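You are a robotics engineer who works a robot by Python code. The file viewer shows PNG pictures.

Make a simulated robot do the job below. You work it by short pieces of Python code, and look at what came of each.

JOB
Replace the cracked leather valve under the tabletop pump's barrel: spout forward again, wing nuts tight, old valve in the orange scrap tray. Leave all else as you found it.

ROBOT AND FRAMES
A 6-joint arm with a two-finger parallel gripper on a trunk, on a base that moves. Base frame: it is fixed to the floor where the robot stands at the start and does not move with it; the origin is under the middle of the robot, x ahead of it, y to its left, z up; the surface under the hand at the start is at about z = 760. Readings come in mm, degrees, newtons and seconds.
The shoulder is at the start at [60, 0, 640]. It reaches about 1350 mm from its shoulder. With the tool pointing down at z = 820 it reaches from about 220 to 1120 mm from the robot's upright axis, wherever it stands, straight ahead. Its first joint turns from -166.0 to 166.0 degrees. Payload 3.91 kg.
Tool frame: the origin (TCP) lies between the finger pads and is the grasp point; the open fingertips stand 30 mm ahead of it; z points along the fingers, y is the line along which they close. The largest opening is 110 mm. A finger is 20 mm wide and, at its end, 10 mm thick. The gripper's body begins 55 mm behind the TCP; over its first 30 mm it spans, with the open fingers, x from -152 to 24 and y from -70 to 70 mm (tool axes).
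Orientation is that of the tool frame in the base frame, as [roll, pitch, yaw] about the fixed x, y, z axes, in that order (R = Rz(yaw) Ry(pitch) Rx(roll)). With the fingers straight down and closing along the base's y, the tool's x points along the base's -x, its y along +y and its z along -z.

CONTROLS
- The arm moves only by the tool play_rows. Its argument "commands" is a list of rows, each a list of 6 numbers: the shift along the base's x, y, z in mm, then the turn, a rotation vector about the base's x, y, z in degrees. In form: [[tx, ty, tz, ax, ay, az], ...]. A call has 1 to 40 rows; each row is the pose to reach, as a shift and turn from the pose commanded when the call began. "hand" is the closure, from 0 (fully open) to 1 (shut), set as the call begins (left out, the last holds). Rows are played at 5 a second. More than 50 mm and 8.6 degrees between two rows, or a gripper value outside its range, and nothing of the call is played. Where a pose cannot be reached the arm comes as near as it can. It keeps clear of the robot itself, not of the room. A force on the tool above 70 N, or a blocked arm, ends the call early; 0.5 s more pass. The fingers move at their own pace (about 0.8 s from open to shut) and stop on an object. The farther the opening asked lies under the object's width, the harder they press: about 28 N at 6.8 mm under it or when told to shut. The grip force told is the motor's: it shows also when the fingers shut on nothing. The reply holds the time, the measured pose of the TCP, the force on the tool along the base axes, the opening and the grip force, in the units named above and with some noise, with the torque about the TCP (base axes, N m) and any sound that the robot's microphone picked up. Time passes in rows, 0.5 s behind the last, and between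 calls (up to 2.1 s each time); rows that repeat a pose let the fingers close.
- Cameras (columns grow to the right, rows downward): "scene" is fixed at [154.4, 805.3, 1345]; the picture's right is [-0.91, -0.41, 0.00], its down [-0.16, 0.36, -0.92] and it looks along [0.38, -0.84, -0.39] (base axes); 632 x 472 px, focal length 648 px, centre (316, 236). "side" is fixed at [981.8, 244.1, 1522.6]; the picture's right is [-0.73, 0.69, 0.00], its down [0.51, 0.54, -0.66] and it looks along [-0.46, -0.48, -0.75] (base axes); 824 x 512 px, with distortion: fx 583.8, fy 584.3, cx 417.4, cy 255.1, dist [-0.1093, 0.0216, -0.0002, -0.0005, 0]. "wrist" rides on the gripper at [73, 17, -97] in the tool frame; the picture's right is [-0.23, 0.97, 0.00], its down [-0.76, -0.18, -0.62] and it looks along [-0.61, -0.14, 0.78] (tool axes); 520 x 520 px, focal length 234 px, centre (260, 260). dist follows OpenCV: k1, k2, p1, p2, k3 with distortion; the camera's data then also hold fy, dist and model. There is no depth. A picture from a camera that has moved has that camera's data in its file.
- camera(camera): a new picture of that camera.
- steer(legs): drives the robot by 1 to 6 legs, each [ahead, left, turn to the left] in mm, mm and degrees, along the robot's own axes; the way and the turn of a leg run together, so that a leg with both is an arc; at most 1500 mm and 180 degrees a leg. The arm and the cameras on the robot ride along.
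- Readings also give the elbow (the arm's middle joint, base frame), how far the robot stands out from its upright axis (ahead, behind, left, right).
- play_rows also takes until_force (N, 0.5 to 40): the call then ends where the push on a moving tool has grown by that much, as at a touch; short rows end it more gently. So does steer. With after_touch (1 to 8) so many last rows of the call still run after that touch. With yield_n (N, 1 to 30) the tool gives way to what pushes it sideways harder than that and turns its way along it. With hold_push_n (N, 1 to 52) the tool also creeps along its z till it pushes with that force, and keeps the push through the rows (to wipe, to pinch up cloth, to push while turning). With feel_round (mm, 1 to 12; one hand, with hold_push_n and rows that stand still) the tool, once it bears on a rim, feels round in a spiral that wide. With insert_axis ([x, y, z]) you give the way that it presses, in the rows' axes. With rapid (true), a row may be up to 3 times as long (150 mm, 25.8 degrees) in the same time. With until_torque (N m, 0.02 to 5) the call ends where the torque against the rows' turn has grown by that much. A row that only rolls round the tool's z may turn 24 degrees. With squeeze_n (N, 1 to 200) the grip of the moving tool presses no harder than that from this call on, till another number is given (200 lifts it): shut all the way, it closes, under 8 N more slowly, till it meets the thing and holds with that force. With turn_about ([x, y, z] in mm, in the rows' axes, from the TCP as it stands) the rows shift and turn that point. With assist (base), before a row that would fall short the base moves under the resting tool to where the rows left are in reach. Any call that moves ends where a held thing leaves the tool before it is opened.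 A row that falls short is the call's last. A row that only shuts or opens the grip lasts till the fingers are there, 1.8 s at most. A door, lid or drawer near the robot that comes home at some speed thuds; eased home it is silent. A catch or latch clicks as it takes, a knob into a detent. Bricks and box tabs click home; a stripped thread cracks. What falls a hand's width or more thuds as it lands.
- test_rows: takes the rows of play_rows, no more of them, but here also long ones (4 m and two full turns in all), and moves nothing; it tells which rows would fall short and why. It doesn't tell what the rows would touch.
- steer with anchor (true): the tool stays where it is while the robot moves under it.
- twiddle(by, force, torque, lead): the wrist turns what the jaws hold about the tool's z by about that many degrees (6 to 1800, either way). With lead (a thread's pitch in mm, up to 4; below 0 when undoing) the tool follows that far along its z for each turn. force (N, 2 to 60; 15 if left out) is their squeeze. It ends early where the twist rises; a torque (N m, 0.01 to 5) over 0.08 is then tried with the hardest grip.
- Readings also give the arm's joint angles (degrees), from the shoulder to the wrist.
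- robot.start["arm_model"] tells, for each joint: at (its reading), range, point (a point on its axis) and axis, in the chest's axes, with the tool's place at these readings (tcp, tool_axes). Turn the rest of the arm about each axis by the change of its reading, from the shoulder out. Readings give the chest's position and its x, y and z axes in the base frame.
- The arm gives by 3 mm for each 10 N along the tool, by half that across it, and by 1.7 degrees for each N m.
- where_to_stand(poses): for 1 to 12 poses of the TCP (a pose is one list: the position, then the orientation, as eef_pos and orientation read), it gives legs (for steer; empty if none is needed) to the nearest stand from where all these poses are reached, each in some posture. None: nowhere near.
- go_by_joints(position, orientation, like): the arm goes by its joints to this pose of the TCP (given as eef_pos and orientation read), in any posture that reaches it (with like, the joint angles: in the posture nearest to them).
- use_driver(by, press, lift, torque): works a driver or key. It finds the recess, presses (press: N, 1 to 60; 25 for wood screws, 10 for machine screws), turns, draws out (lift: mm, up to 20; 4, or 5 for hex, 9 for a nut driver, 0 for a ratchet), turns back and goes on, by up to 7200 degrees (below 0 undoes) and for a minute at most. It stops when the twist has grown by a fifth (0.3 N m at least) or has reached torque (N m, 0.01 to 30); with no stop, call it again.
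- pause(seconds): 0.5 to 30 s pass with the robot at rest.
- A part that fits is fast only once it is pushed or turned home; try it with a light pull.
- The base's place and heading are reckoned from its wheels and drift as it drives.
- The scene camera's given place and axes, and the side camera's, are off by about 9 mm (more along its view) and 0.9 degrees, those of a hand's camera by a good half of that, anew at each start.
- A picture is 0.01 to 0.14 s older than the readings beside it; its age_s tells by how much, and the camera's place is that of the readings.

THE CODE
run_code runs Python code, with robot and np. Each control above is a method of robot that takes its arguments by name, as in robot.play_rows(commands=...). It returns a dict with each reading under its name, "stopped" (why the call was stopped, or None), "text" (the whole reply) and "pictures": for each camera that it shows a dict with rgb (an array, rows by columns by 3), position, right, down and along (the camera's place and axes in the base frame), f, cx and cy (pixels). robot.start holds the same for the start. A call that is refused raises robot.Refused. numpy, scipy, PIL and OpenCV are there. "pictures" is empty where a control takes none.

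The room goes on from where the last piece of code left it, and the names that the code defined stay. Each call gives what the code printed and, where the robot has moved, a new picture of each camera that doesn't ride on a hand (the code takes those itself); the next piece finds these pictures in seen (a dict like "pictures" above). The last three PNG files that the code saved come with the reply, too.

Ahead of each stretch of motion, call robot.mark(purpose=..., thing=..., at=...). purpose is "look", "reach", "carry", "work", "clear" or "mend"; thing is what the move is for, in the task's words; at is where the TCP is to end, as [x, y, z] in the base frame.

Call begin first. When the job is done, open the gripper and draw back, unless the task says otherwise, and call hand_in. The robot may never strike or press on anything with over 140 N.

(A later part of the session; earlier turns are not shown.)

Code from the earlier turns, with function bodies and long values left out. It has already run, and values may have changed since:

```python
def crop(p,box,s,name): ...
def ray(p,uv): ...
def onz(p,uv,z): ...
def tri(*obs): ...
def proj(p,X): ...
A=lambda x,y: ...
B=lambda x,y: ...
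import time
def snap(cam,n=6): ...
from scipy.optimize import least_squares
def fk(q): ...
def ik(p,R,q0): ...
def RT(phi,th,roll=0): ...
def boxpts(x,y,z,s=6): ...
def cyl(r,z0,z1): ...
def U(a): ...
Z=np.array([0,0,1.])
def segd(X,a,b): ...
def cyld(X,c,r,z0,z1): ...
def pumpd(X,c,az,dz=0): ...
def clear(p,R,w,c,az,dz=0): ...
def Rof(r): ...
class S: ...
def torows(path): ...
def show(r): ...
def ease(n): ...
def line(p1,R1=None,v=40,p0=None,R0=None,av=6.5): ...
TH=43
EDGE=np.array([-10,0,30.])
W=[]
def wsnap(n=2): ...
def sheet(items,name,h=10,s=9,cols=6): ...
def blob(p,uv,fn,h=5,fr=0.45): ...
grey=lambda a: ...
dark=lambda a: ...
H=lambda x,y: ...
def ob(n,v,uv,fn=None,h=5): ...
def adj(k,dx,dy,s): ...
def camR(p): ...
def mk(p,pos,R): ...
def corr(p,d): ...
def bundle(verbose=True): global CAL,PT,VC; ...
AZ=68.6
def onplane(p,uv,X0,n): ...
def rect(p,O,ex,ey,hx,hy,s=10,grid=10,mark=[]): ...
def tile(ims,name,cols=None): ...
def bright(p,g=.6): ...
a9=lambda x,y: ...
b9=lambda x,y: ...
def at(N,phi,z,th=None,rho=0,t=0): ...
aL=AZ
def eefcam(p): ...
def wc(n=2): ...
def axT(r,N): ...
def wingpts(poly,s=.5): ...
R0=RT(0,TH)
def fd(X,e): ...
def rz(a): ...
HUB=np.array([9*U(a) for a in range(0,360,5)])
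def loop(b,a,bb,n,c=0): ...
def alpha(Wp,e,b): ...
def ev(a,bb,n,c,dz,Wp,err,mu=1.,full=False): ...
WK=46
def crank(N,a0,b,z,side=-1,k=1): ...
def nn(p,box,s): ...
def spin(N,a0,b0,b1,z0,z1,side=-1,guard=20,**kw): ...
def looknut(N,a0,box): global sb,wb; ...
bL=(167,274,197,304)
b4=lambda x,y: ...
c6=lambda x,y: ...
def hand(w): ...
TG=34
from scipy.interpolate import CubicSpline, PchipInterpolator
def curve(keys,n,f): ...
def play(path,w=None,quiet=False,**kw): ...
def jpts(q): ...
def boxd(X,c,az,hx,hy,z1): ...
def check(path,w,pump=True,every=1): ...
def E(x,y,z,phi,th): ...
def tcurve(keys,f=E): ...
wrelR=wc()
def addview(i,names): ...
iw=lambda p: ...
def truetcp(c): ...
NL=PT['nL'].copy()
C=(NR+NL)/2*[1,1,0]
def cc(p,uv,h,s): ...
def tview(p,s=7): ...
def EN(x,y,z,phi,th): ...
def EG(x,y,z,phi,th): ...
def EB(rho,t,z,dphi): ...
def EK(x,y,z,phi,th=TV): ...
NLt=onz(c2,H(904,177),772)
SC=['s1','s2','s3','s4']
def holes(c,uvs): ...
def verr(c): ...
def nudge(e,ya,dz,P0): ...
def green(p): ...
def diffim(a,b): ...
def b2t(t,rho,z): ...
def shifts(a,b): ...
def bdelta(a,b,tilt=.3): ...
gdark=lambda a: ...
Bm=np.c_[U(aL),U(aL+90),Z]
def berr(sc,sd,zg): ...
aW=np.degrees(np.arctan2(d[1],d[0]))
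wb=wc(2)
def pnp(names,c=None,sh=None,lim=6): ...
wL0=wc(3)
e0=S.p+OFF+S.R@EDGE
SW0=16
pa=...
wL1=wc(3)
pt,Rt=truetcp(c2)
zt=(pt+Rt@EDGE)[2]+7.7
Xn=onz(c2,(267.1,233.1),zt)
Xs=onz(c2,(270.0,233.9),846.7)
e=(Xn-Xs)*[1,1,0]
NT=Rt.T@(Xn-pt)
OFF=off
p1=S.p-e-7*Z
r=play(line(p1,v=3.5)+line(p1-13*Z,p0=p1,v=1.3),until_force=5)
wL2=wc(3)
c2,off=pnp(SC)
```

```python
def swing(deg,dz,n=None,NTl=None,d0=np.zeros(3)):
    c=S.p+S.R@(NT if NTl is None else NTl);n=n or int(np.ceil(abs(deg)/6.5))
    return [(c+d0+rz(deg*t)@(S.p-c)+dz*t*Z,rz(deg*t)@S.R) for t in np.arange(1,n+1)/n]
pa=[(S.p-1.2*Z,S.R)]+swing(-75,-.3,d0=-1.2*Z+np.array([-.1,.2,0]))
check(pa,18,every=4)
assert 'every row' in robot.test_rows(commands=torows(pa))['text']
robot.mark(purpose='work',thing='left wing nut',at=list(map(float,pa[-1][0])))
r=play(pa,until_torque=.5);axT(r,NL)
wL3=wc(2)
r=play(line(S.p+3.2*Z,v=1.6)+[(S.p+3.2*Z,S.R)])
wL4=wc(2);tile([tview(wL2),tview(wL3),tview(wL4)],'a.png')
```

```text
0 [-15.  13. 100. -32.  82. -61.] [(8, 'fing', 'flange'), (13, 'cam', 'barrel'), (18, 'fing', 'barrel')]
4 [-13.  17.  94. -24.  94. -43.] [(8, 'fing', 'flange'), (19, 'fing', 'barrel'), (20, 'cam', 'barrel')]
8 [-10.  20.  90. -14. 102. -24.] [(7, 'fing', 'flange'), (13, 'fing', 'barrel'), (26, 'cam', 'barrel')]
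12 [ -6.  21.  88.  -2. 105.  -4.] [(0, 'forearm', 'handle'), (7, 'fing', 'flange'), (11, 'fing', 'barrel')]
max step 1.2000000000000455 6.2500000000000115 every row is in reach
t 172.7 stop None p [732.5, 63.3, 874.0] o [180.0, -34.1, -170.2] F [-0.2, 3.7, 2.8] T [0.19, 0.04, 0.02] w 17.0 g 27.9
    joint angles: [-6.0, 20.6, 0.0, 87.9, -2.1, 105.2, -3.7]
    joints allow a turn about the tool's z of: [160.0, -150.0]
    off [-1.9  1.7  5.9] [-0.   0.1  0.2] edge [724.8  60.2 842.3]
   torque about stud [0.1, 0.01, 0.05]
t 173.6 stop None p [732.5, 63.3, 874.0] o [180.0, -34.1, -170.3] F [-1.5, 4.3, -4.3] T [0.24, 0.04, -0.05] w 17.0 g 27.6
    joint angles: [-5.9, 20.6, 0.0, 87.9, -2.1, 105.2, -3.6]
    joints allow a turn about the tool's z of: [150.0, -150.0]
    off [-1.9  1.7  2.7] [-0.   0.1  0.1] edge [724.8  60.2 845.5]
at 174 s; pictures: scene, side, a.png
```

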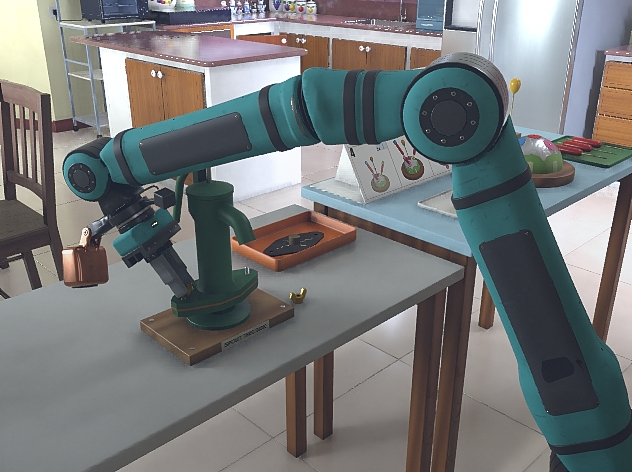

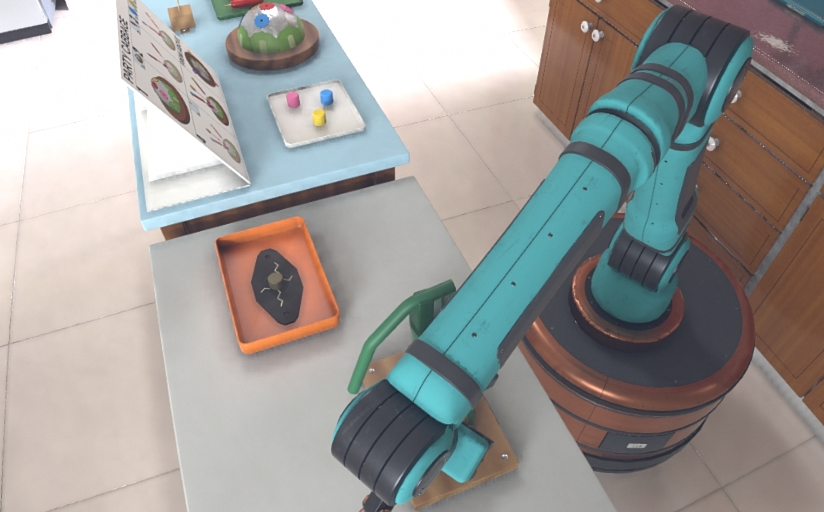

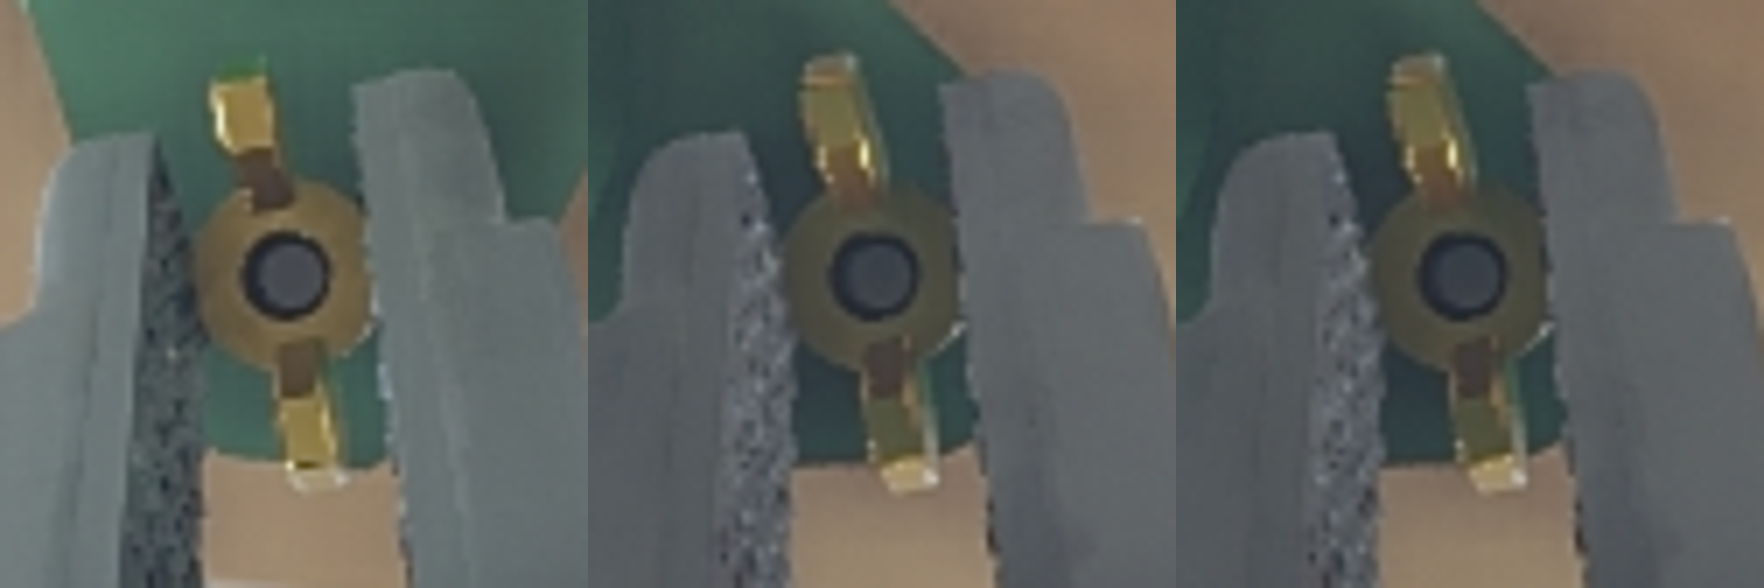

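```python
p1=S.p+np.array([-.3,.9,1.6])
r=play([(p1,S.R)]*2)
wL4=wc(2);tile([tview(wL3),tview(wL4)],'a.png');diffim(wL3,wL4).crop((0,0,520,320)).resize((1040,640)).save('b.png')
```

```text
t 174.1 stop None p [732.4, 63.3, 874.0] o [-179.9, -33.9, -170.6] F [2.0, 2.7, -8.2] T [0.15, -0.03, -0.03] w 17.0 g 28.1
    joint angles: [-6.0, 20.5, 0.0, 88.0, -2.2, 105.1, -3.5]
    joints allow a turn about the tool's z of: [150.0, -150.0]
    off [-1.7  0.8  1.1] [-0.1 -0.1 -0.1] edge [724.5  61.1 847.1]
at 174 s; pictures: scene, side, a.png, b.png
```

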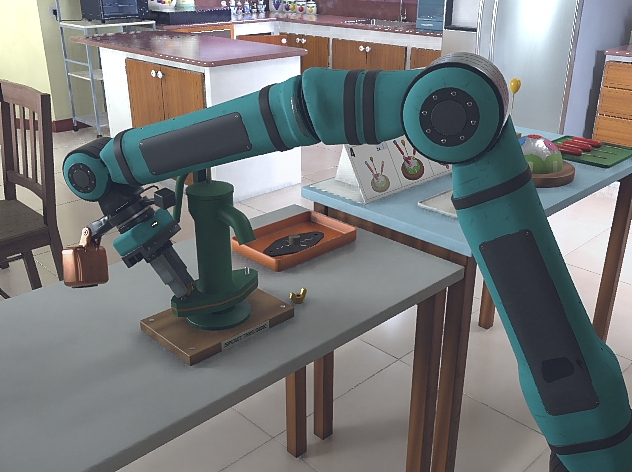

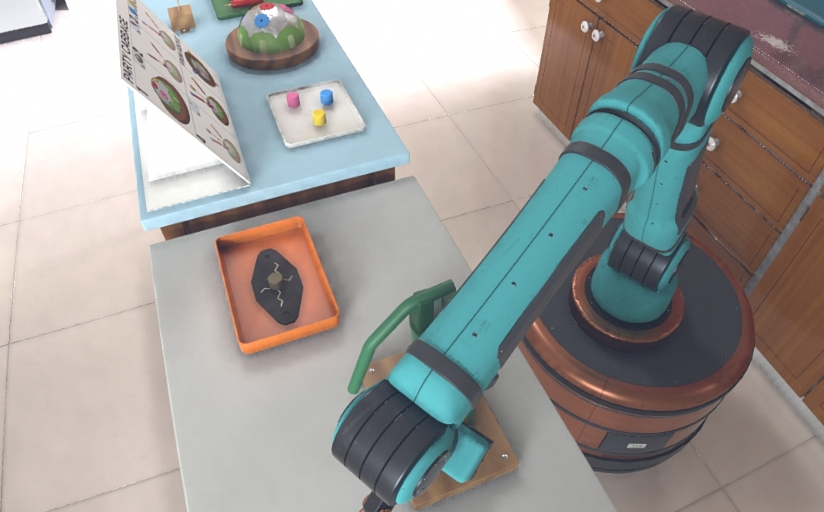

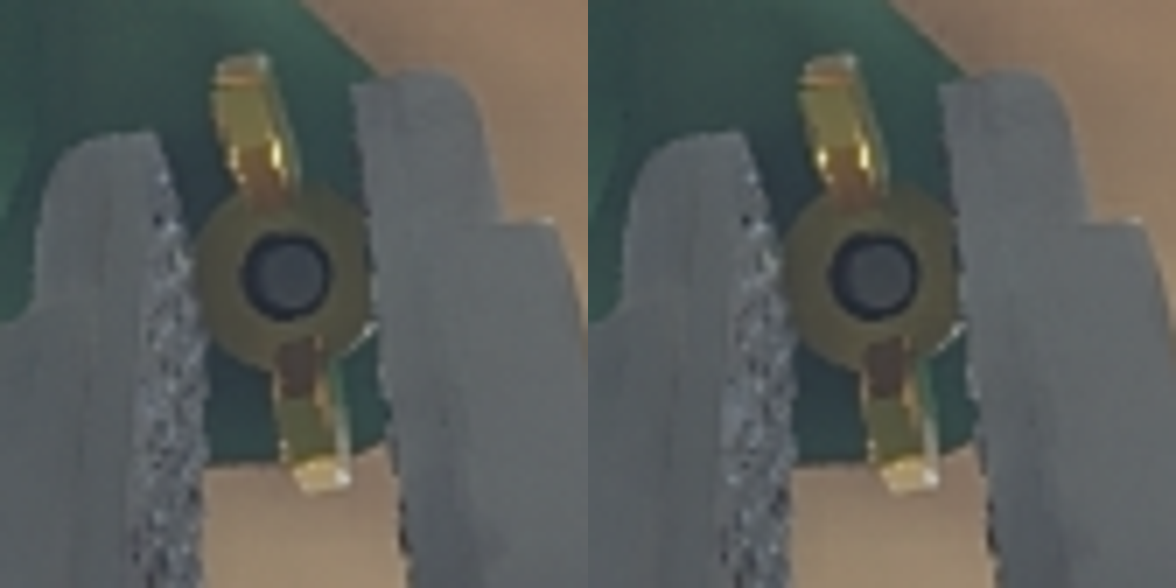

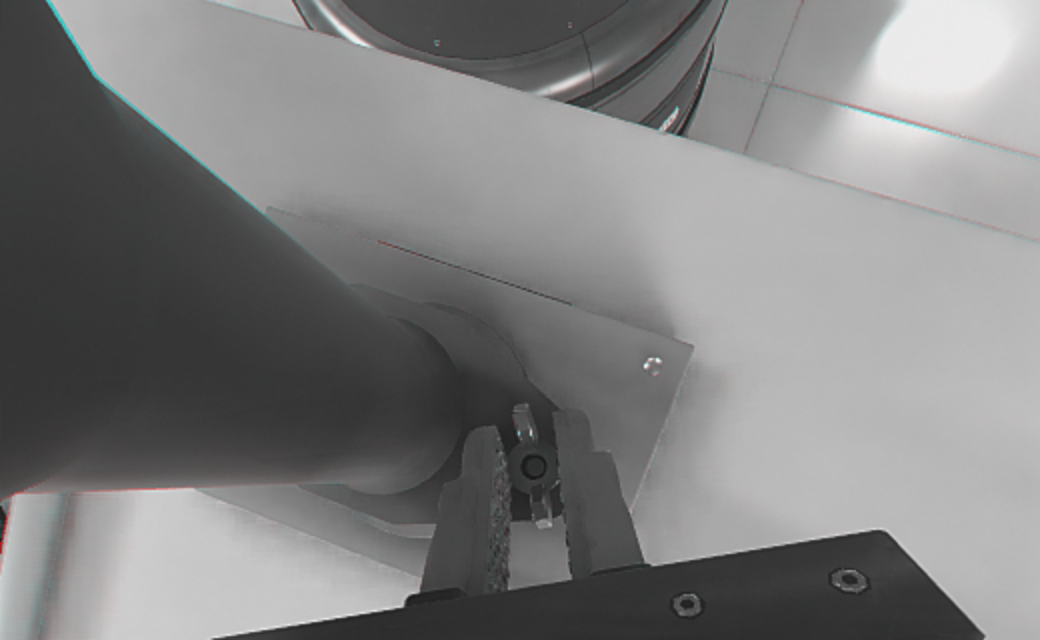

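```python
OFF=np.array([-1.4,.5,4.4]);NLs=NL+np.array([-.1,-.3,0])
p0=S.p-3.2*Z
pa=[(p0,S.R),at(NLs,aL-52,846,35.5,rho=1),at(NLs,aL-45,848,37,rho=1),at(NLs,aL-38,850,38,rho=1)]
pb=[at(NLs,aL+s,z,th) for s,z,th in [(-32,851,39),(-25,852,40),(-18,852.5,41),(-11,853,42),(-5,853,42.5),(0,853,TH)]]
c1=min(clear(p+OFF,R,30,C,AZ,-8)[0] for p,R in pa);c3=min(clear(p+OFF,R,WK,C,AZ,-8)[0] for p,R in pa[-1:]+pb);print(c1,c3)
assert c1[0]>=3 and c3[0]>=3
r=play(pa,w=30);r=play(pb,w=WK)
looknut(NL,aL,bL);c2,off=pnp(SC)
```

```text
(7, 'fing', 'barrel') (8, 'fing', 'barrel')
t 175.5 stop None p [734.3, 66.7, 881.1] o [179.9, -38.0, -149.3] F [-0.1, 0.0, 0.2] T [-0.02, 0.04, 0.0] w 30.0 g 0.1
    joint angles: [-9.5, 21.0, 0.0, 87.6, -13.4, 106.7, -21.0]
    joints allow a turn about the tool's z of: [170.0, -130.0]
    off [-1.   0.7  5.7] [0.1 0.  0. ] edge [724.8  61.1 850. ]
t 177.2 stop None p [728.9, 71.9, 881.2] o [179.9, -43.1, -111.4] F [0.6, 0.4, -0.4] T [0.02, -0.02, 0.0] w 45.9 g 0.0
    joint angles: [-15.8, 17.1, 0.0, 94.5, -33.2, 96.5, -48.1]
    joints allow a turn about the tool's z of: [220.0, -120.0]
    off [-1.2 -0.4  3.8] [-0.1  0.1 -0.1] edge [723.9  60.6 853. ]
   pnp ['s1', 's3'] cost 17.9 true-cmd [-3.  -1.8  0.8] edge [722.3  58.3 849.4]
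at 177 s; pictures: scene, side, a.png
```

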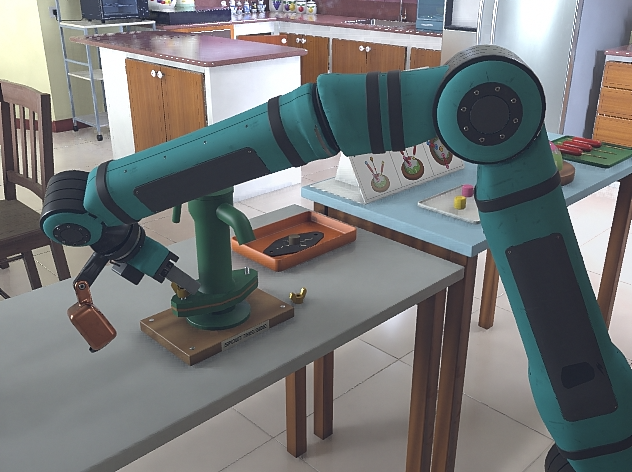

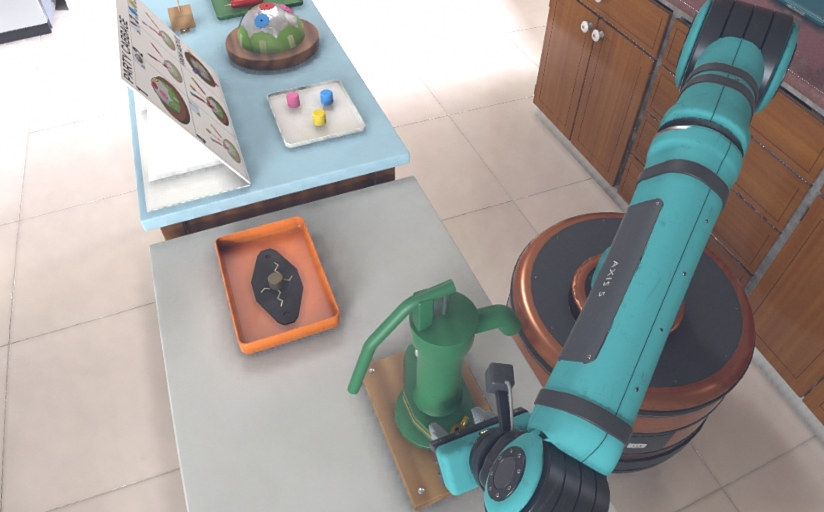

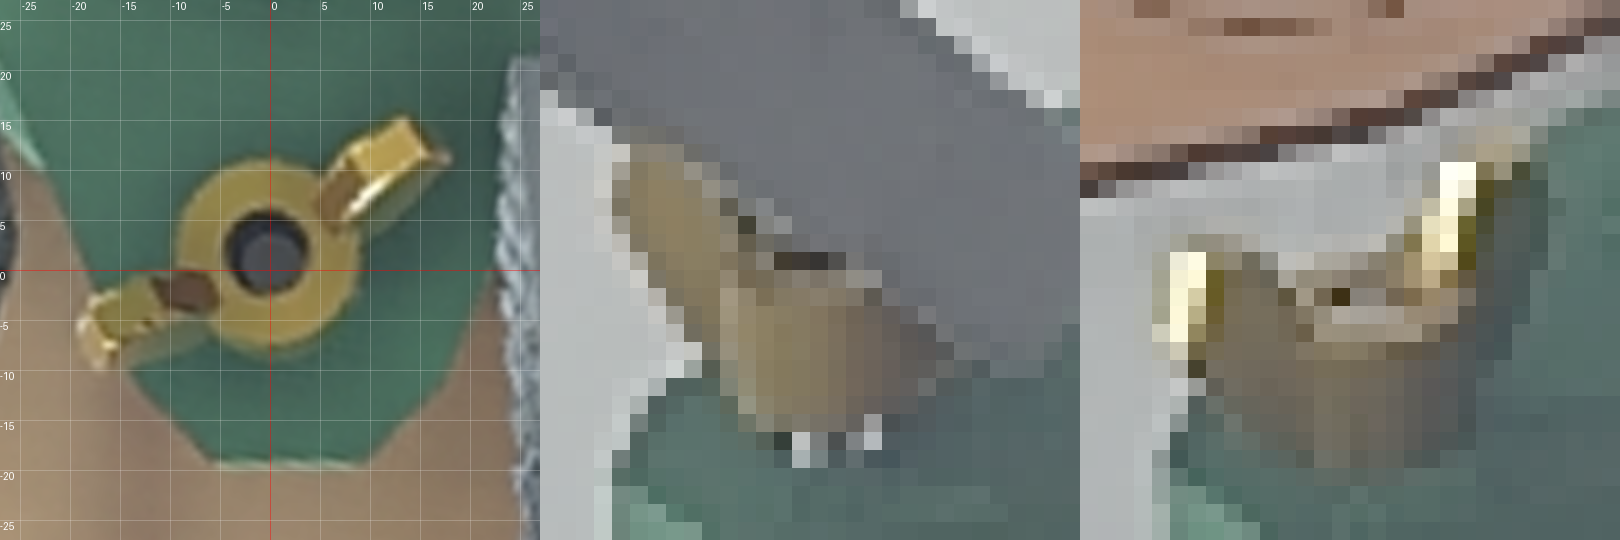

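```python
OFF=np.array([-1.1,.3,4.4])
def spinpath(N,a0,b0,b1,z0,z1,side=-1):
    n=int(np.ceil(abs(b1-b0)/18));return [crank(N,a0,b0+(b1-b0)*t,z0+(z1-z0)*t,side) for t in np.arange(1,n+1)/n]
pa=[at(NLs,aL,852.8,rho=-8,t=3),at(NLs,aL,852.6,rho=-13,t=9)]+spinpath(NLs,aL,-130,-692,852.5,850.0)
r=play(pa,until_force=16)
looknut(NL,aL,bL)
```

```text
t 182.4 stop stopped in row 19: the force on the tool changed by as much as was asked; the commanded pose now lies on the row's line, as far along as the tool got p [716.5, 94.8, 880.7] o [179.5, -43.4, -112.1] F [0.4, 0.8, 3.7] T [-0.1, -0.09, 0.0] w 45.9 g 0.1
    joint angles: [-17.6, 16.8, 0.0, 95.0, -32.0, 98.0, -46.0]
    joints allow a turn about the tool's z of: [210.0, -120.0]
    stopped in row 19: the force on the tool changed by as much as was asked; the commanded pose now lies on the row's line, as far along as the tool got
    off [-2.2 -1.6  5. ] [-0.2  0.5 -1. ] edge [712.8  84.5 851.3]
at 182 s; pictures: scene, side, a.png
```

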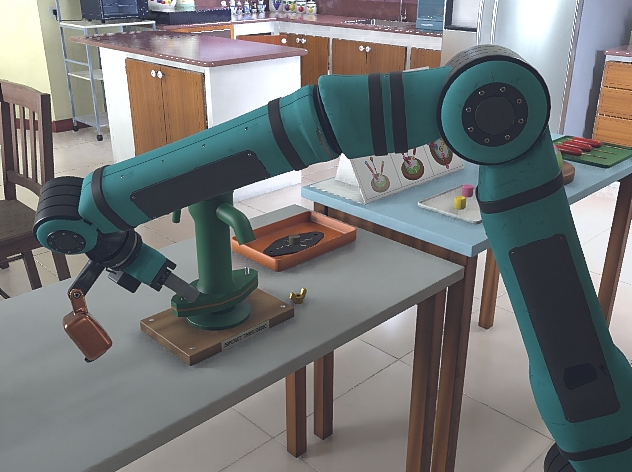

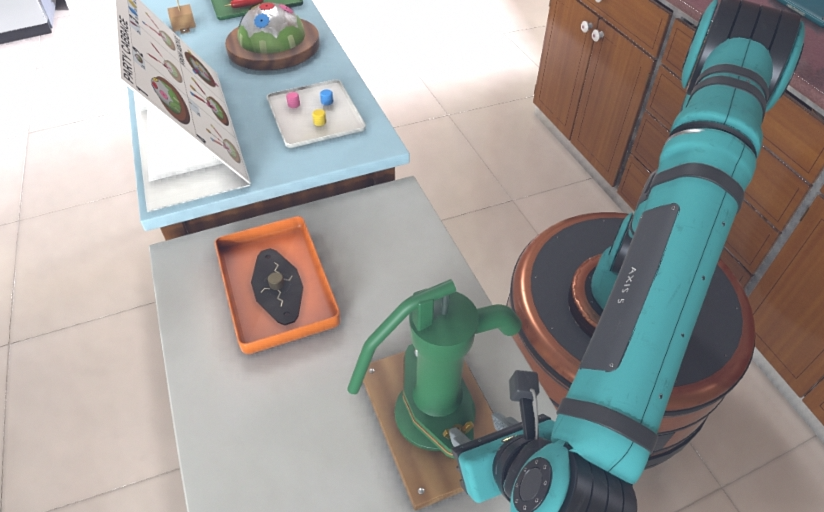

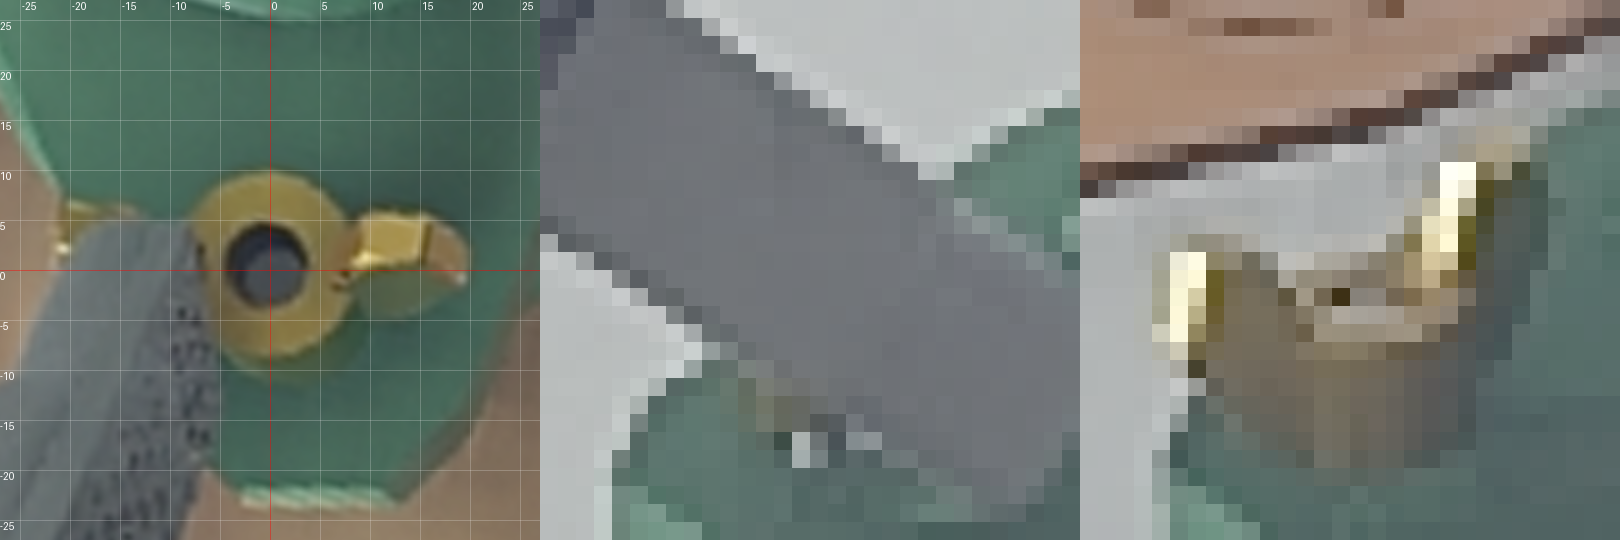

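```python
def fin(N,a0,rho,t,z,side=-1): return at(N,a0,z,rho=rho,t=t-side*(WK/2+5))
def fpos(N,a0):
    return (np.array(S.last['eef_pos'])+Rof(S.last)@(EDGE+[0,-28,0])-N*[1,1,0])@np.c_[U(a0),U(a0+90),Z]
print(fpos(NLs,aL))
r=play([fin(NLs,aL,17.5,-13,851.3),fin(NLs,aL,14,-16.5,851.3),fin(NLs,aL,10,-17,851.2)],until_force=14)
print(fpos(NLs,aL),np.array(r['contact_force'])@Bm);axT(r,NL)
looknut(NL,aL,bL)
```

```text
[ 15.3  -8.2 851.9]
t 183.5 stop None p [719.7, 87.0, 880.9] o [179.5, -43.3, -111.8] F [-1.3, 4.6, 3.4] T [0.02, -0.06, 0.03] w 45.6 g 0.1
    joint angles: [-16.9, 16.9, 0.0, 94.9, -32.3, 97.5, -46.8]
    joints allow a turn about the tool's z of: [220.0, -120.0]
    off [-3.5  1.2  5.3] [-0.1  0.4 -0.7] edge [717.3  73.9 851.2]
[  9.4 -14.1 852. ] [3.8 2.9 3.4]
   torque about stud [-0.05, -0.1, 0.05]
at 184 s; pictures: scene, side, a.png
```

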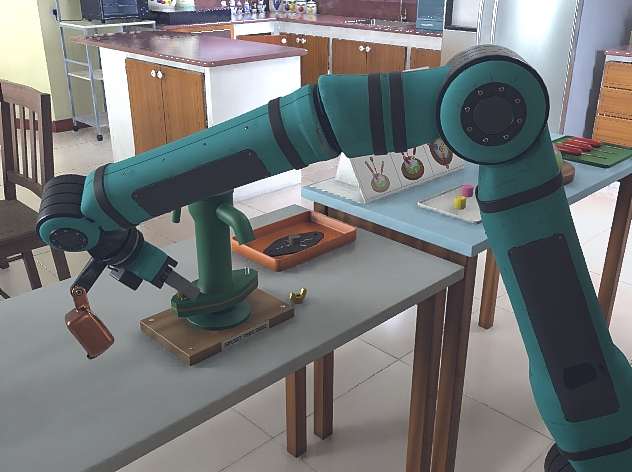

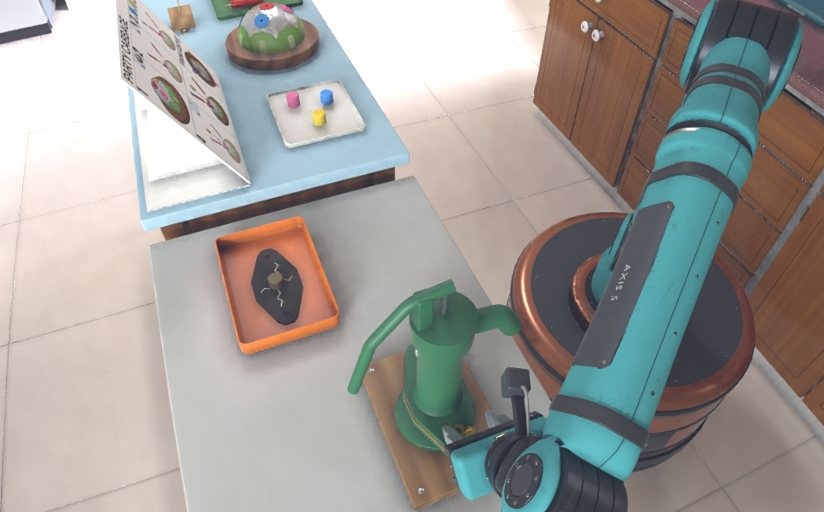

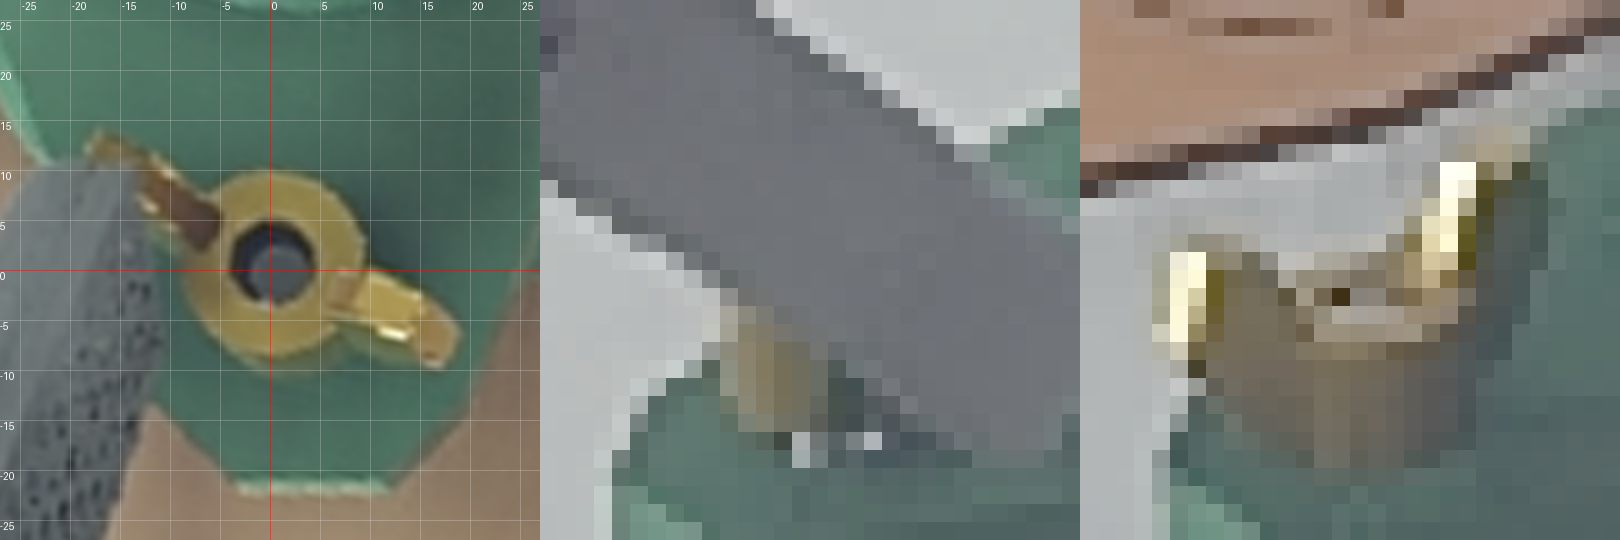

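```python
WP=wingpts([(7.5,-9.5),(11.5,-9.5),(19,4),(16.5,11),(10.5,10),(6,0)],.4);WP=WP[WP[:,2]>-5]
def fd(X,e):
    L=(X-e)@R0;d=np.stack([-L[:,0],L[:,0]-20,-L[:,1]-5,L[:,1]-5,L[:,2],(-L[:,1]-5+L[:,2]+CHF)*.707],1);m=d.max(1)
    return m
def alpha(Wp,e,b):
    hi=b-125;lo=hi
    while fd(Wp@rz(lo).T,e).min()>0:
        hi=lo;lo+=8
        if lo>b+30: return np.nan
    for i in range(11):
        m=(lo+hi)/2
        if fd(Wp@rz(m).T,e).min()>0: hi=m
        else: lo=m
    return hi
from scipy.interpolate import RegularGridInterpolator as RGI
t=time.time();FLD={}
bs=np.arange(-6,367,3.);rs=np.arange(11,34,1.)
for CHF in (0,3.):
  for dz in (-.5,1.):
    out=np.zeros((len(bs),len(rs),4))
    for i,b in enumerate(bs):
        for j,rr in enumerate(rs):
            e=rr*U(b)+dz*Z;al=alpha(WP,e,b)
            if np.isnan(al): out[i,j]=(np.nan,0,0,0);continue
            X=WP@rz(al).T;x=X[fd(X,e).argmin()];out[i,j]=(al-b,x[0],x[1],(alpha(WP,e+.5*Z,b)-al)/.5)
    FLD[CHF,dz]=RGI((bs,rs),out,bounds_error=False,fill_value=np.nan)
print(time.time()-t)
def fa(F,P):
    b=np.degrees(np.arctan2(P[:,1],P[:,0]))%360;return F(np.c_[b,np.linalg.norm(P,axis=1)]),b
def lever(F,P,Vv,mu=1.):
    o,b=fa(F,P);g=[]
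    for v in np.eye(2):
        (o1,b1),(o2,b2)=fa(F,P+.5*v),fa(F,P-.5*v);g.append(o1[:,0]-o2[:,0]+(b1-b2+180)%360-180)
    g=np.c_[g[0],g[1],o[:,3]];n=g[:,:2]/np.linalg.norm(g,axis=1)[:,None];tau=np.c_[-o[:,2],o[:,1]];da=np.radians((g[:,:2]*Vv).sum(1))
    sl=Vv-tau*da[:,None];sl/=np.linalg.norm(sl,axis=1)[:,None]+1e-9
    return np.nan_to_num(-((n+mu*sl)*tau).sum(1),nan=-20)
bb=np.arange(360,0,-5.);kn=np.arange(0,361,22.5)
def pathof(x):
    sp=CubicSpline(kn,np.r_[x,x[0]],bc_type='periodic');P=sp(bb)[:,None]*np.c_[np.cos(np.radians(bb)),np.sin(np.radians(bb))];return P,np.roll(P,-1,0)-np.roll(P,1,0)
ER=[np.zeros(2)]+[1.8*U(a)[:2] for a in range(0,360,60)]
def levs(x):
    P,Vv=pathof(x);return np.array([lever(F,P+er,Vv) for F in FLD.values() for er in ER]),P
def cost(x):
    L,P=levs(x)
    return np.mean(np.exp(-np.maximum(L,-6)/3))*100+.03*np.sum((np.roll(x,1)+np.roll(x,-1)-2*x)**2)+np.sum(np.maximum(-18.5-P[:,0],0)**2)+np.sum(np.maximum(17-x,0)**2)
x0=np.array([np.linalg.norm(loop(b,18.5,17,3.5,.5)) for b in kn[:-1]])
from scipy.optimize import minimize
s=minimize(cost,x0,method='Powell',bounds=[(15,28)]*16,options=dict(maxfev=1500,xtol=.1));print(time.time()-t,cost(x0),s.fun,x0,s.x)
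for x in (x0,s.x):
    L,P=levs(x);print(L.min(0).round())
print(P[::3].round(1).tolist())
```

```text
23.03970193862915
31.328040838241577 667.6154930126154 435.3517379754528 [19.  20.  21.  18.6 17.  18.2 20.2 19.1 18.  19.1 20.2 18.2 17.  18.6
 21.  20. ] [26.8 25.6 24.2 21.5 21.3 22.7 25.  20.9 18.6 20.1 22.9 21.4 21.9 21.8
 25.2 25.9]
[-14. -17. -15. -16. -13. -13. -12. -12. -12. -13. -14. -16. -17. -11.
 -12. -12. -12. -14. -15. -14. -10.  -7.  -7.  -8.  -8. -10. -10. -11.
 -12. -14. -27. -37. -33. -13. -15. -13. -13. -13. -13. -11. -13. -14.
 -12. -12.  -9. -10. -14. -12. -22. -24. -13. -13. -13. -15. -14. -14.
 -12.  -9.  -7.  -7.  -8.  -9. -10. -10. -12. -27. -28. -30. -34. -28.
 -14. -13.]
[-20. -20. -20. -20. -20. -20. -20. -20. -20. -20. -20. -20. -20. -20.
 -11. -13. -12.   2.   1.  -0.  -2.  -3.  -4.  -5. -20.  -5.  -5. -30.
 -32. -26. -25. -30. -25. -21. -22. -12. -13. -14. -12. -13. -13. -14.
  -9.  -4. -20. -20. -20. -20. -20. -20. -26. -20. -13. -12.  -2. -20.
 -20. -20. -20. -20. -20. -20. -20. -20. -20. -20. -20. -20. -20. -20.
 -20. -20.]
[[26.8, -0.0], [25.3, -6.8], [22.4, -12.9], [17.8, -17.8], [11.4, -19.7], [5.6, -20.8], [-0.0, -21.9], [-5.5, -20.7], [-11.0, -19.0], [-16.2, -16.2], [-18.4, -10.6], [-18.6, -5.0], [-18.6, 0.0], [-19.0, 5.1], [-19.6, 11.3], [-17.7, 17.7], [-11.9, 20.6], [-5.7, 21.2], [0.0, 21.3], [5.5, 20.4], [11.1, 19.3], [17.1, 17.1], [21.9, 12.6], [25.2, 6.8]]
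at 184 s; pictures: none, as the robot has not moved
```

```python
def lever(F,P,Vv,mu=1.):
    o,b=fa(F,P);g=[]
    for v in np.eye(2):
        (o1,b1),(o2,b2)=fa(F,P+.5*v),fa(F,P-.5*v);g.append(o1[:,0]-o2[:,0]+(b1-b2+180)%360-180)
    g=np.c_[g[0],g[1],o[:,3]];n=-g[:,:2]/np.linalg.norm(g,axis=1)[:,None];tau=np.c_[-o[:,2],o[:,1]];da=np.radians((g[:,:2]*Vv).sum(1))
    sl=Vv-tau*da[:,None];sl/=np.linalg.norm(sl,axis=1)[:,None]+1e-9
    return np.nan_to_num(-((n+mu*sl)*tau).sum(1),nan=-20)
def cost(x):
    L,P=levs(x)
    return np.mean(np.exp(-np.maximum(L,-10)/3))*100+.01*np.sum((np.roll(x,1)+np.roll(x,-1)-2*x)**2)+np.sum(np.maximum(-18.5-P[:,0],0)**2)+np.sum(np.maximum(17-x,0)**2)
s=minimize(cost,x0,method='Powell',options=dict(maxfev=2500,xtol=.1));print(cost(x0),s.fun,x0,s.x)
for x in (x0,s.x):
    L,P=levs(x);print(L.min(0).round().astype(int).tolist());print(np.median(L,0).round().astype(int).tolist())
print(P[::3].round(1).tolist())
import matplotlib;matplotlib.use('Agg');import matplotlib.pyplot as plt
fig,ax=plt.subplots(1,2,figsize=(14,7));gx,gy=np.meshgrid(np.arange(-30,30,.4),np.arange(-30,30,.4));G=np.c_[gx.ravel(),gy.ravel()]
for a,k in zip(ax,[(0,1.),(3.,1.)]):
    a.pcolormesh(gx,gy,lever(FLD[k],G,np.c_[G[:,1],-G[:,0]]/20).reshape(gx.shape),vmin=-2,vmax=15);a.plot(*pathof(x0)[0].T,'w');a.plot(*P.T,'r');a.set_aspect(1)
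plt.savefig('a.png',dpi=80)
```

```text
4.056473127101418 1.1441280399976188 [19.  20.  21.  18.6 17.  18.2 20.2 19.1 18.  19.1 20.2 18.2 17.  18.6
 21.  20. ] [22.3 20.3 19.7 20.1 21.1 21.7 21.2 19.6 18.5 18.6 18.2 19.  20.3 21.6
 23.  23.4]
[6, 4, 2, 4, 6, 7, 9, 9, 9, 10, 9, 7, 6, 7, 7, 9, 9, 9, 11, 11, 18, 23, 23, 24, 24, 25, 24, 24, 24, 23, 10, 0, 0, 8, 6, 7, 5, 5, 5, 9, 9, 11, 11, 12, 15, 14, 10, 9, 3, 1, 6, 6, 8, 10, 11, 12, 14, 21, 23, 24, 24, 24, 24, 24, 24, 3, 3, 1, 0, 1, 7, 6]
[11, 11, 10, 10, 10, 11, 12, 13, 15, 14, 13, 10, 9, 9, 10, 11, 12, 13, 21, 23, 24, 24, 25, 25, 26, 26, 26, 26, 25, 24, 12, 11, 11, 10, 10, 9, 9, 9, 10, 11, 11, 12, 14, 16, 17, 16, 15, 13, 11, 9, 9, 10, 11, 12, 14, 21, 23, 24, 25, 25, 26, 26, 26, 26, 26, 24, 22, 12, 12, 12, 11, 11]
[9, 10, 10, 10, 10, 10, 10, 12, 11, 13, 11, 9, 9, 7, 9, 9, 10, 13, 23, 23, 22, 23, 24, 24, 24, 24, 23, 23, 22, 22, 9, 10, 9, 8, 8, 7, 5, 5, 5, 9, 9, 11, 12, 13, 15, 14, 13, 12, 10, 10, 10, 10, 10, 13, 21, 23, 23, 22, 24, 22, 23, 24, 24, 23, 24, 23, 20, 10, 8, 7, 9, 9]
[15, 15, 14, 13, 13, 15, 18, 17, 17, 16, 14, 13, 12, 10, 12, 20, 23, 24, 24, 25, 25, 25, 25, 25, 25, 25, 25, 24, 24, 23, 23, 17, 11, 11, 10, 10, 10, 10, 11, 11, 12, 13, 16, 18, 17, 17, 16, 14, 13, 12, 13, 21, 23, 24, 24, 25, 25, 26, 25, 26, 25, 25, 25, 25, 25, 24, 23, 21, 15, 14, 14, 15]
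[[22.3, -0.0], [22.5, -6.0], [20.3, -11.7], [16.3, -16.3], [11.0, -19.1], [5.5, -20.4], [-0.0, -20.3], [-5.0, -18.7], [-9.3, -16.1], [-12.8, -12.8], [-16.0, -9.2], [-17.9, -4.8], [-18.5, 0.0], [-18.4, 4.9], [-17.4, 10.1], [-15.0, 15.0], [-10.9, 18.8], [-5.6, 20.9], [0.0, 21.1], [5.3, 19.7], [9.9, 17.2], [13.9, 13.9], [17.3, 10.0], [20.2, 5.4]]
Traceback (most recent call last):
  File "code70", line 16, in <module>
    import matplotlib;matplotlib.use('Agg');import matplotlib.pyplot as plt
    ^^^^^^^^^^^^^^^^^
ModuleNotFoundError: No module named 'matplotlib'
at 184 s; pictures: none, as the robot has not moved
```

```python
XR=s.x.copy();XR[XR>20]-=.4;SPL=CubicSpline(kn,np.r_[XR,XR[0]],bc_type='periodic')
def crank(N,a0,b,z,side=-1):
    e=float(SPL(b%360))*U(b);return fin(N,a0,e[0],e[1],z,side)
S.R=Rof(S.last);OFF=np.array([-2.9,.4,4.6])
r=play(spinpath(NLs,aL,-420,-1057,851.0,848.6),until_force=16)
print(fpos(NLs,aL),np.array(r['contact_force'])@Bm);axT(r,NL)
looknut(NL,aL,bL)
```

```text
t 189.2 stop stopped in row 20: the force on the tool changed by as much as was asked; the commanded pose now lies on the row's line, as far along as the tool got p [716.3, 95.3, 878.2] o [179.1, -43.3, -112.5] F [-8.7, 0.8, 3.1] T [-0.17, 0.05, -0.28] w 44.8 g 0.0
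    joint angles: [-17.5, 17.1, 0.0, 95.0, -31.5, 98.3, -45.7]
    joints allow a turn about the tool's z of: [210.0, -120.0]
    stopped in row 20: the force on the tool changed by as much as was asked; the commanded pose now lies on the row's line, as far along as the tool got
    off [-6.2 -2.4  4.3] [-0.   0.7 -1.7] edge [714.8  85.9 849.8]
[ 15.4  -7.5 849.2] [-2.4  8.4  3.1]
   torque about stud [-0.08, -0.21, 0.04]
at 189 s; pictures: scene, side, a.png
```

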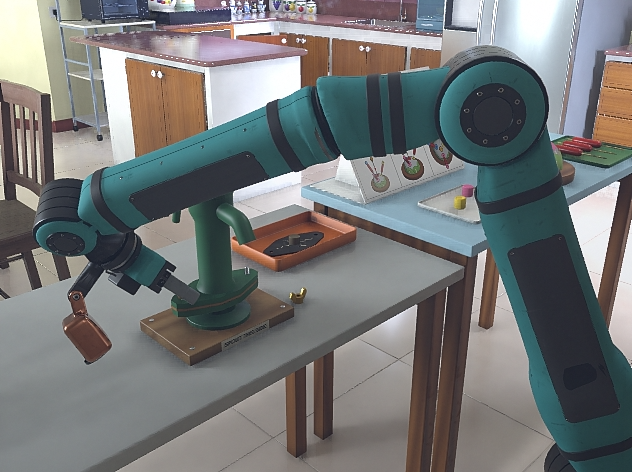

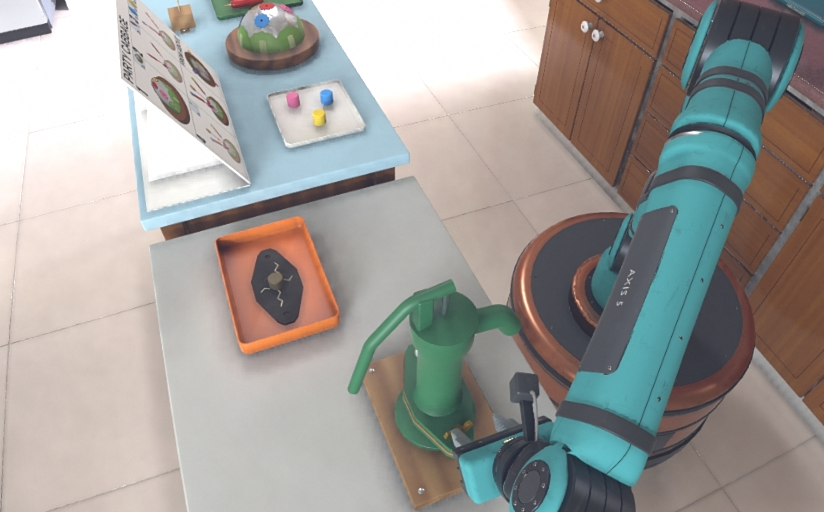

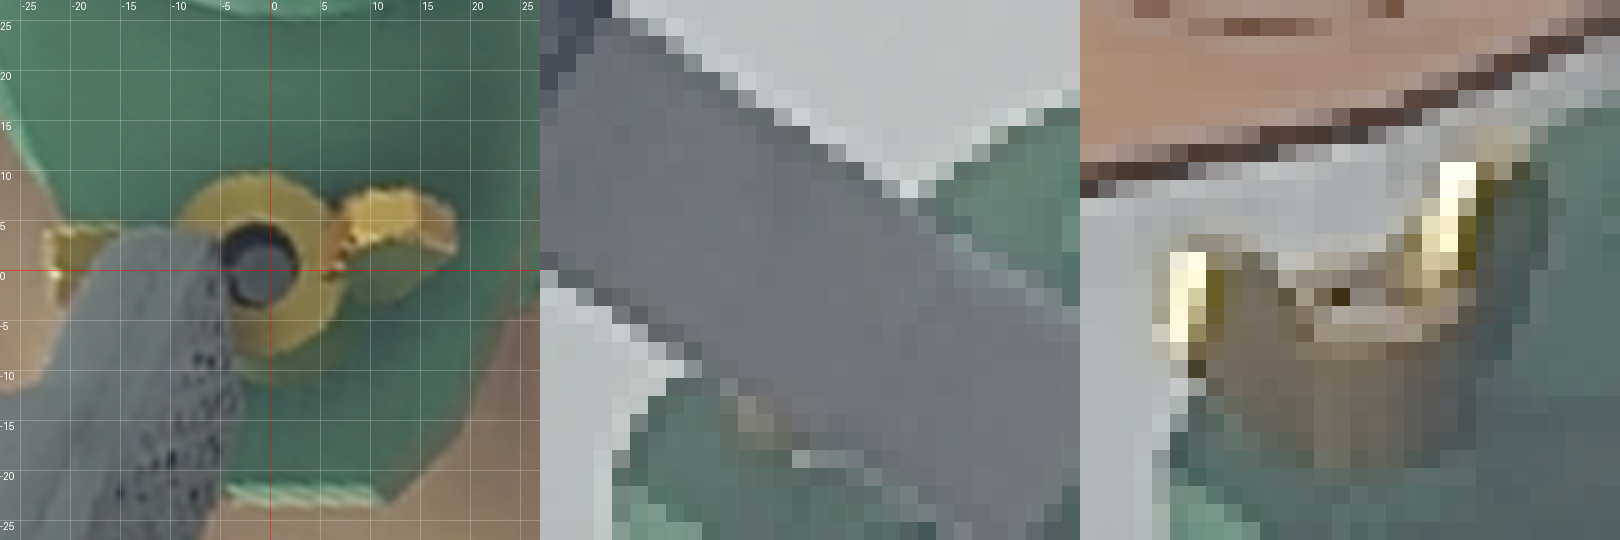

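```python
SHP={'vis+1.5':[(7.5,-8),(11.5,-8),(19,5.5),(16.5,12.5),(10.5,11.5),(6,1.5)],'box':[(4,-4),(12,-8),(19.5,9.5),(12.5,13.3)],'tall':[(6,0),(11,-8),(19,6),(16,13),(12,13)]}
SHP={k:wingpts(v,.4) for k,v in SHP.items()};SHP={k:v[v[:,2]>-2] for k,v in SHP.items()};CHF=0
def dense(K,s=1.):
    K=np.array(K,float);K=np.r_[K,K[:1]];P=np.concatenate([np.linspace(a,b,6,endpoint=False) for a,b in zip(K,K[1:])])
    from scipy.ndimage import gaussian_filter1d
    return gaussian_filter1d(P,2.,axis=0,mode='wrap')
def sim(P,Wp,mu=1.5):
    P=np.r_[P,P[:12]];b=np.degrees(np.unwrap(np.arctan2(P[:,1],P[:,0])));cur=alpha(Wp,P[0],b[0]);worst=(99,0)
    for i in range(1,len(P)):
        if fd(Wp@rz(cur).T,P[i]).min()>-.02:
            if cur>b[i]+15: return (-99,round(b[i]))
            continue
        al=alpha(Wp,P[i],b[i])
        if not cur-al<14: return (-50,round(b[i]))
        X=Wp@rz(al).T;x=X[fd(X,P[i]).argmin()];tau=np.cross(Z,x)
        g=np.array([alpha(Wp,P[i]+.2*v,b[i])-alpha(Wp,P[i]-.2*v,b[i]) for v in np.eye(3)]);n=-g/np.linalg.norm(g)
        sl=P[i]-P[i-1]-tau*np.radians(al-cur);sl/=np.linalg.norm(sl)+.15
        L=-(n+mu*sl)@tau;cur=al
        if L<worst[0]: worst=(round(float(L),1),round(b[i]))
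    return worst
LA=[(0,18.5,1.5),(6,16.5,1.5),(11.5,13,2),(16.5,9,3),(19.5,4.5,4),(19.5,0,4),(19,-4,4),(22.5,-5,4.5),(22,-10.5,4),(17,-14.5,4),(11.5,-17,3),(6,-18.5,2),
    (0,-18.5,1.5),(-6,-16.5,1.5),(-11,-13,2),(-15.5,-9,3),(-18,-4.5,4),(-18,0,4),(-17.5,4,4),(-18.7,5,7),(-18.7,10.5,6),(-15.5,14.5,4),(-10.5,17,3),(-5.5,18.5,2)]
old=[tuple(float(SPL(b%360))*U(b)+.5*Z) for b in range(90,-270,-18)]
ERS=[(0,0,0),(1.5,0,0),(-1.5,0,0),(0,1.5,0),(0,-1.5,0),(0,0,1.3),(0,0,-1.3)]
for nm,K in [('old',old),('A',LA)]:
    for k,Wp in SHP.items(): print(nm,k,[sim(dense(K)+er,Wp) for er in ERS])
```

```text
old vis+1.5 [(3.1, -186), (1.6, -190), (4.1, -7), (5.0, -182), (5.9, -182), (6.2, -180), (1.9, -186)]
old box [(-1.0, -198), (-3.1, -203), (-3.8, -16), (-2.3, -197), (-1.2, -13), (1.3, -9), (-4.1, -198)]
old tall [(1.0, -195), (-1.4, -197), (1.2, -10), (0.4, -197), (-1.1, -197), (2.1, -189), (-4.0, -198)]
A vis+1.5 [(1.4, -216), (-3.0, -29), (-3.3, -214), (1.4, -222), (1.4, -215), (-2.3, -216), (2.5, -61)]
A box [(-1.7, -221), (-6.5, -33), (-6.4, -214), (-2.1, -224), (-3.4, -45), (-6.1, -35), (0.3, -218)]
A tall [(1.0, -8), (-4.1, -29), (-2.8, -214), (0.3, -65), (1.7, -215), (-1.7, -216), (2.2, -10)]
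at 189 s; pictures: none, as the robot has not moved
```

```python
SHP['vis']=WP
LB=[(0,19,1.5),(7,16.5,0),(14,13,-2),(21,10,-5),(27,7.5,-7.5),(29,2.5,-8),(28.5,-3,-8),(26.5,-8,-8),(22.5,-12.5,-7.5),(17.5,-16,-5.5),(11.5,-18.5,-2.5),(5.5,-19.5,0),
    (0,-19,1),(-6,-17,1.5),(-11.5,-13.5,2),(-16,-9.5,3),(-18.3,-5,4),(-18.5,0,4.5),(-18.3,5,4.5),(-17,10,4),(-14,14.5,3.5),(-10,17.5,3),(-5,19,2)]
ERS=[(0,0,0),(2,0,0),(-2,0,0),(0,2,0),(0,-2,0),(0,0,1.5),(0,0,-1.5)]
for CHF in (0,3):
    for k,Wp in SHP.items(): print(CHF,k,[sim(dense(LB)+er,Wp,1.2) for er in ERS])
print('hub',min(fd(HUB+1*Z,p).min() for p in dense(LB)))
```

```text
0 vis+1.5 [(0.6, -25), (3.5, -56), (-6.9, -34), (-4.3, -29), (4.8, -245), (1.4, -23), (5.1, -21)]
0 box [(1.2, -63), (2.9, -194), (-4.3, -29), (-1.9, -34), (2.2, -251), (3.7, -21), (-0.1, -69)]
0 tall [(1.0, -29), (4.8, -194), (-1.6, -34), (-4.0, -34), (3.0, -248), (1.8, -23), (3.1, -23)]
0 vis [(1.4, -23), (5.2, -251), (-0.1, -29), (-2.6, -29), (4.1, -248), (3.2, -21), (0.6, -25)]
3 vis+1.5 [(3.9, -61), (3.5, -56), (2.1, -24), (3.4, -58), (4.8, -245), (5.0, -53), (5.4, -177)]
3 box [(1.2, -63), (2.9, -194), (1.1, -65), (2.5, -31), (2.2, -251), (4.6, -258), (-0.1, -69)]
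3 tall [(6.0, -66), (4.8, -194), (2.3, -24), (5.7, -63), (3.0, -248), (2.8, -58), (4.5, -190)]
3 vis [(5.0, -53), (5.2, -251), (3.3, -57), (5.5, -252), (4.1, -248), (4.9, -260), (3.9, -61)]
hub 2.998750655406562
at 189 s; pictures: none, as the robot has not moved
```

```python
LB=[(0,19,1.5),(7,17,0),(14,14.5,-2),(21,11.5,-5),(27,8.5,-7.5),(29,4,-8),(28,-1,-8),(25.3,-5,-8),(21.5,-8.5,-7),(17,-12,-5),(12,-15.5,-2.5),(6,-18,0),
    (0,-18.5,1),(-6,-17,1.5),(-11.5,-13.5,2),(-16,-9.5,3),(-18.3,-5,4),(-18.5,0,4.5),(-18.3,5,4.5),(-16.8,9.7,4),(-13.7,14,3.5),(-9.7,16.8,3),(-5,18.6,2)]
for CHF in (0,3):
    for k,Wp in SHP.items(): print(CHF,k,[sim(dense(LB)+er,Wp,1.2) for er in ERS])
print('hub',min(fd(HUB+1*Z,p).min() for p in dense(LB)))
c2,off=pnp(['s3','s4'],sh='c.png');pt,Rt=truetcp(c2);print((pt+Rt@(EDGE+[0,-27.4,0])-NL*[1,1,0])@Bm)
tile([rect(bright(c2,.8),NL,U(aL+90),-U(aL),27,27,10,5)],'a.png')
```

```text
0 vis+1.5 [(5.3, -245), (-4.2, -32), (2.0, -22), (2.9, -19), (-5.5, -32), (5.2, -252), (4.6, -28)]
0 box [(2.0, -65), (2.8, -197), (-0.5, -18), (2.6, -15), (2.2, -250), (2.2, -20), (0.1, -68)]
0 tall [(5.4, -242), (-2.7, -32), (-0.9, -18), (0.9, -17), (-4.9, -35), (5.8, -242), (4.6, -190)]
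0 vis [(5.2, -252), (-1.7, -28), (1.4, -16), (0.8, -17), (-3.9, -30), (1.0, -20), (5.3, -245)]
3 vis+1.5 [(5.3, -245), (4.6, -26), (2.0, -22), (2.9, -19), (4.1, -245), (5.2, -252), (4.6, -28)]
3 box [(1.4, -20), (2.8, -197), (-0.9, -18), (2.6, -15), (2.2, -250), (2.2, -20), (0.1, -68)]
3 tall [(5.4, -242), (4.3, -194), (-0.9, -18), (0.9, -17), (2.2, -250), (5.8, -242), (2.5, -26)]
3 vis [(5.2, -252), (1.1, -3), (1.4, -16), (0.8, -17), (4.5, -248), (1.0, -20), (5.3, -245)]
hub 2.1596104640592046
   pnp ['s3'] cost 0.0 true-cmd [-8.  -2.5  5.1] edge [709.7  83.  850.2]
[ 14.6  -6.  849.9]
at 189 s; pictures: c.png, a.png
```

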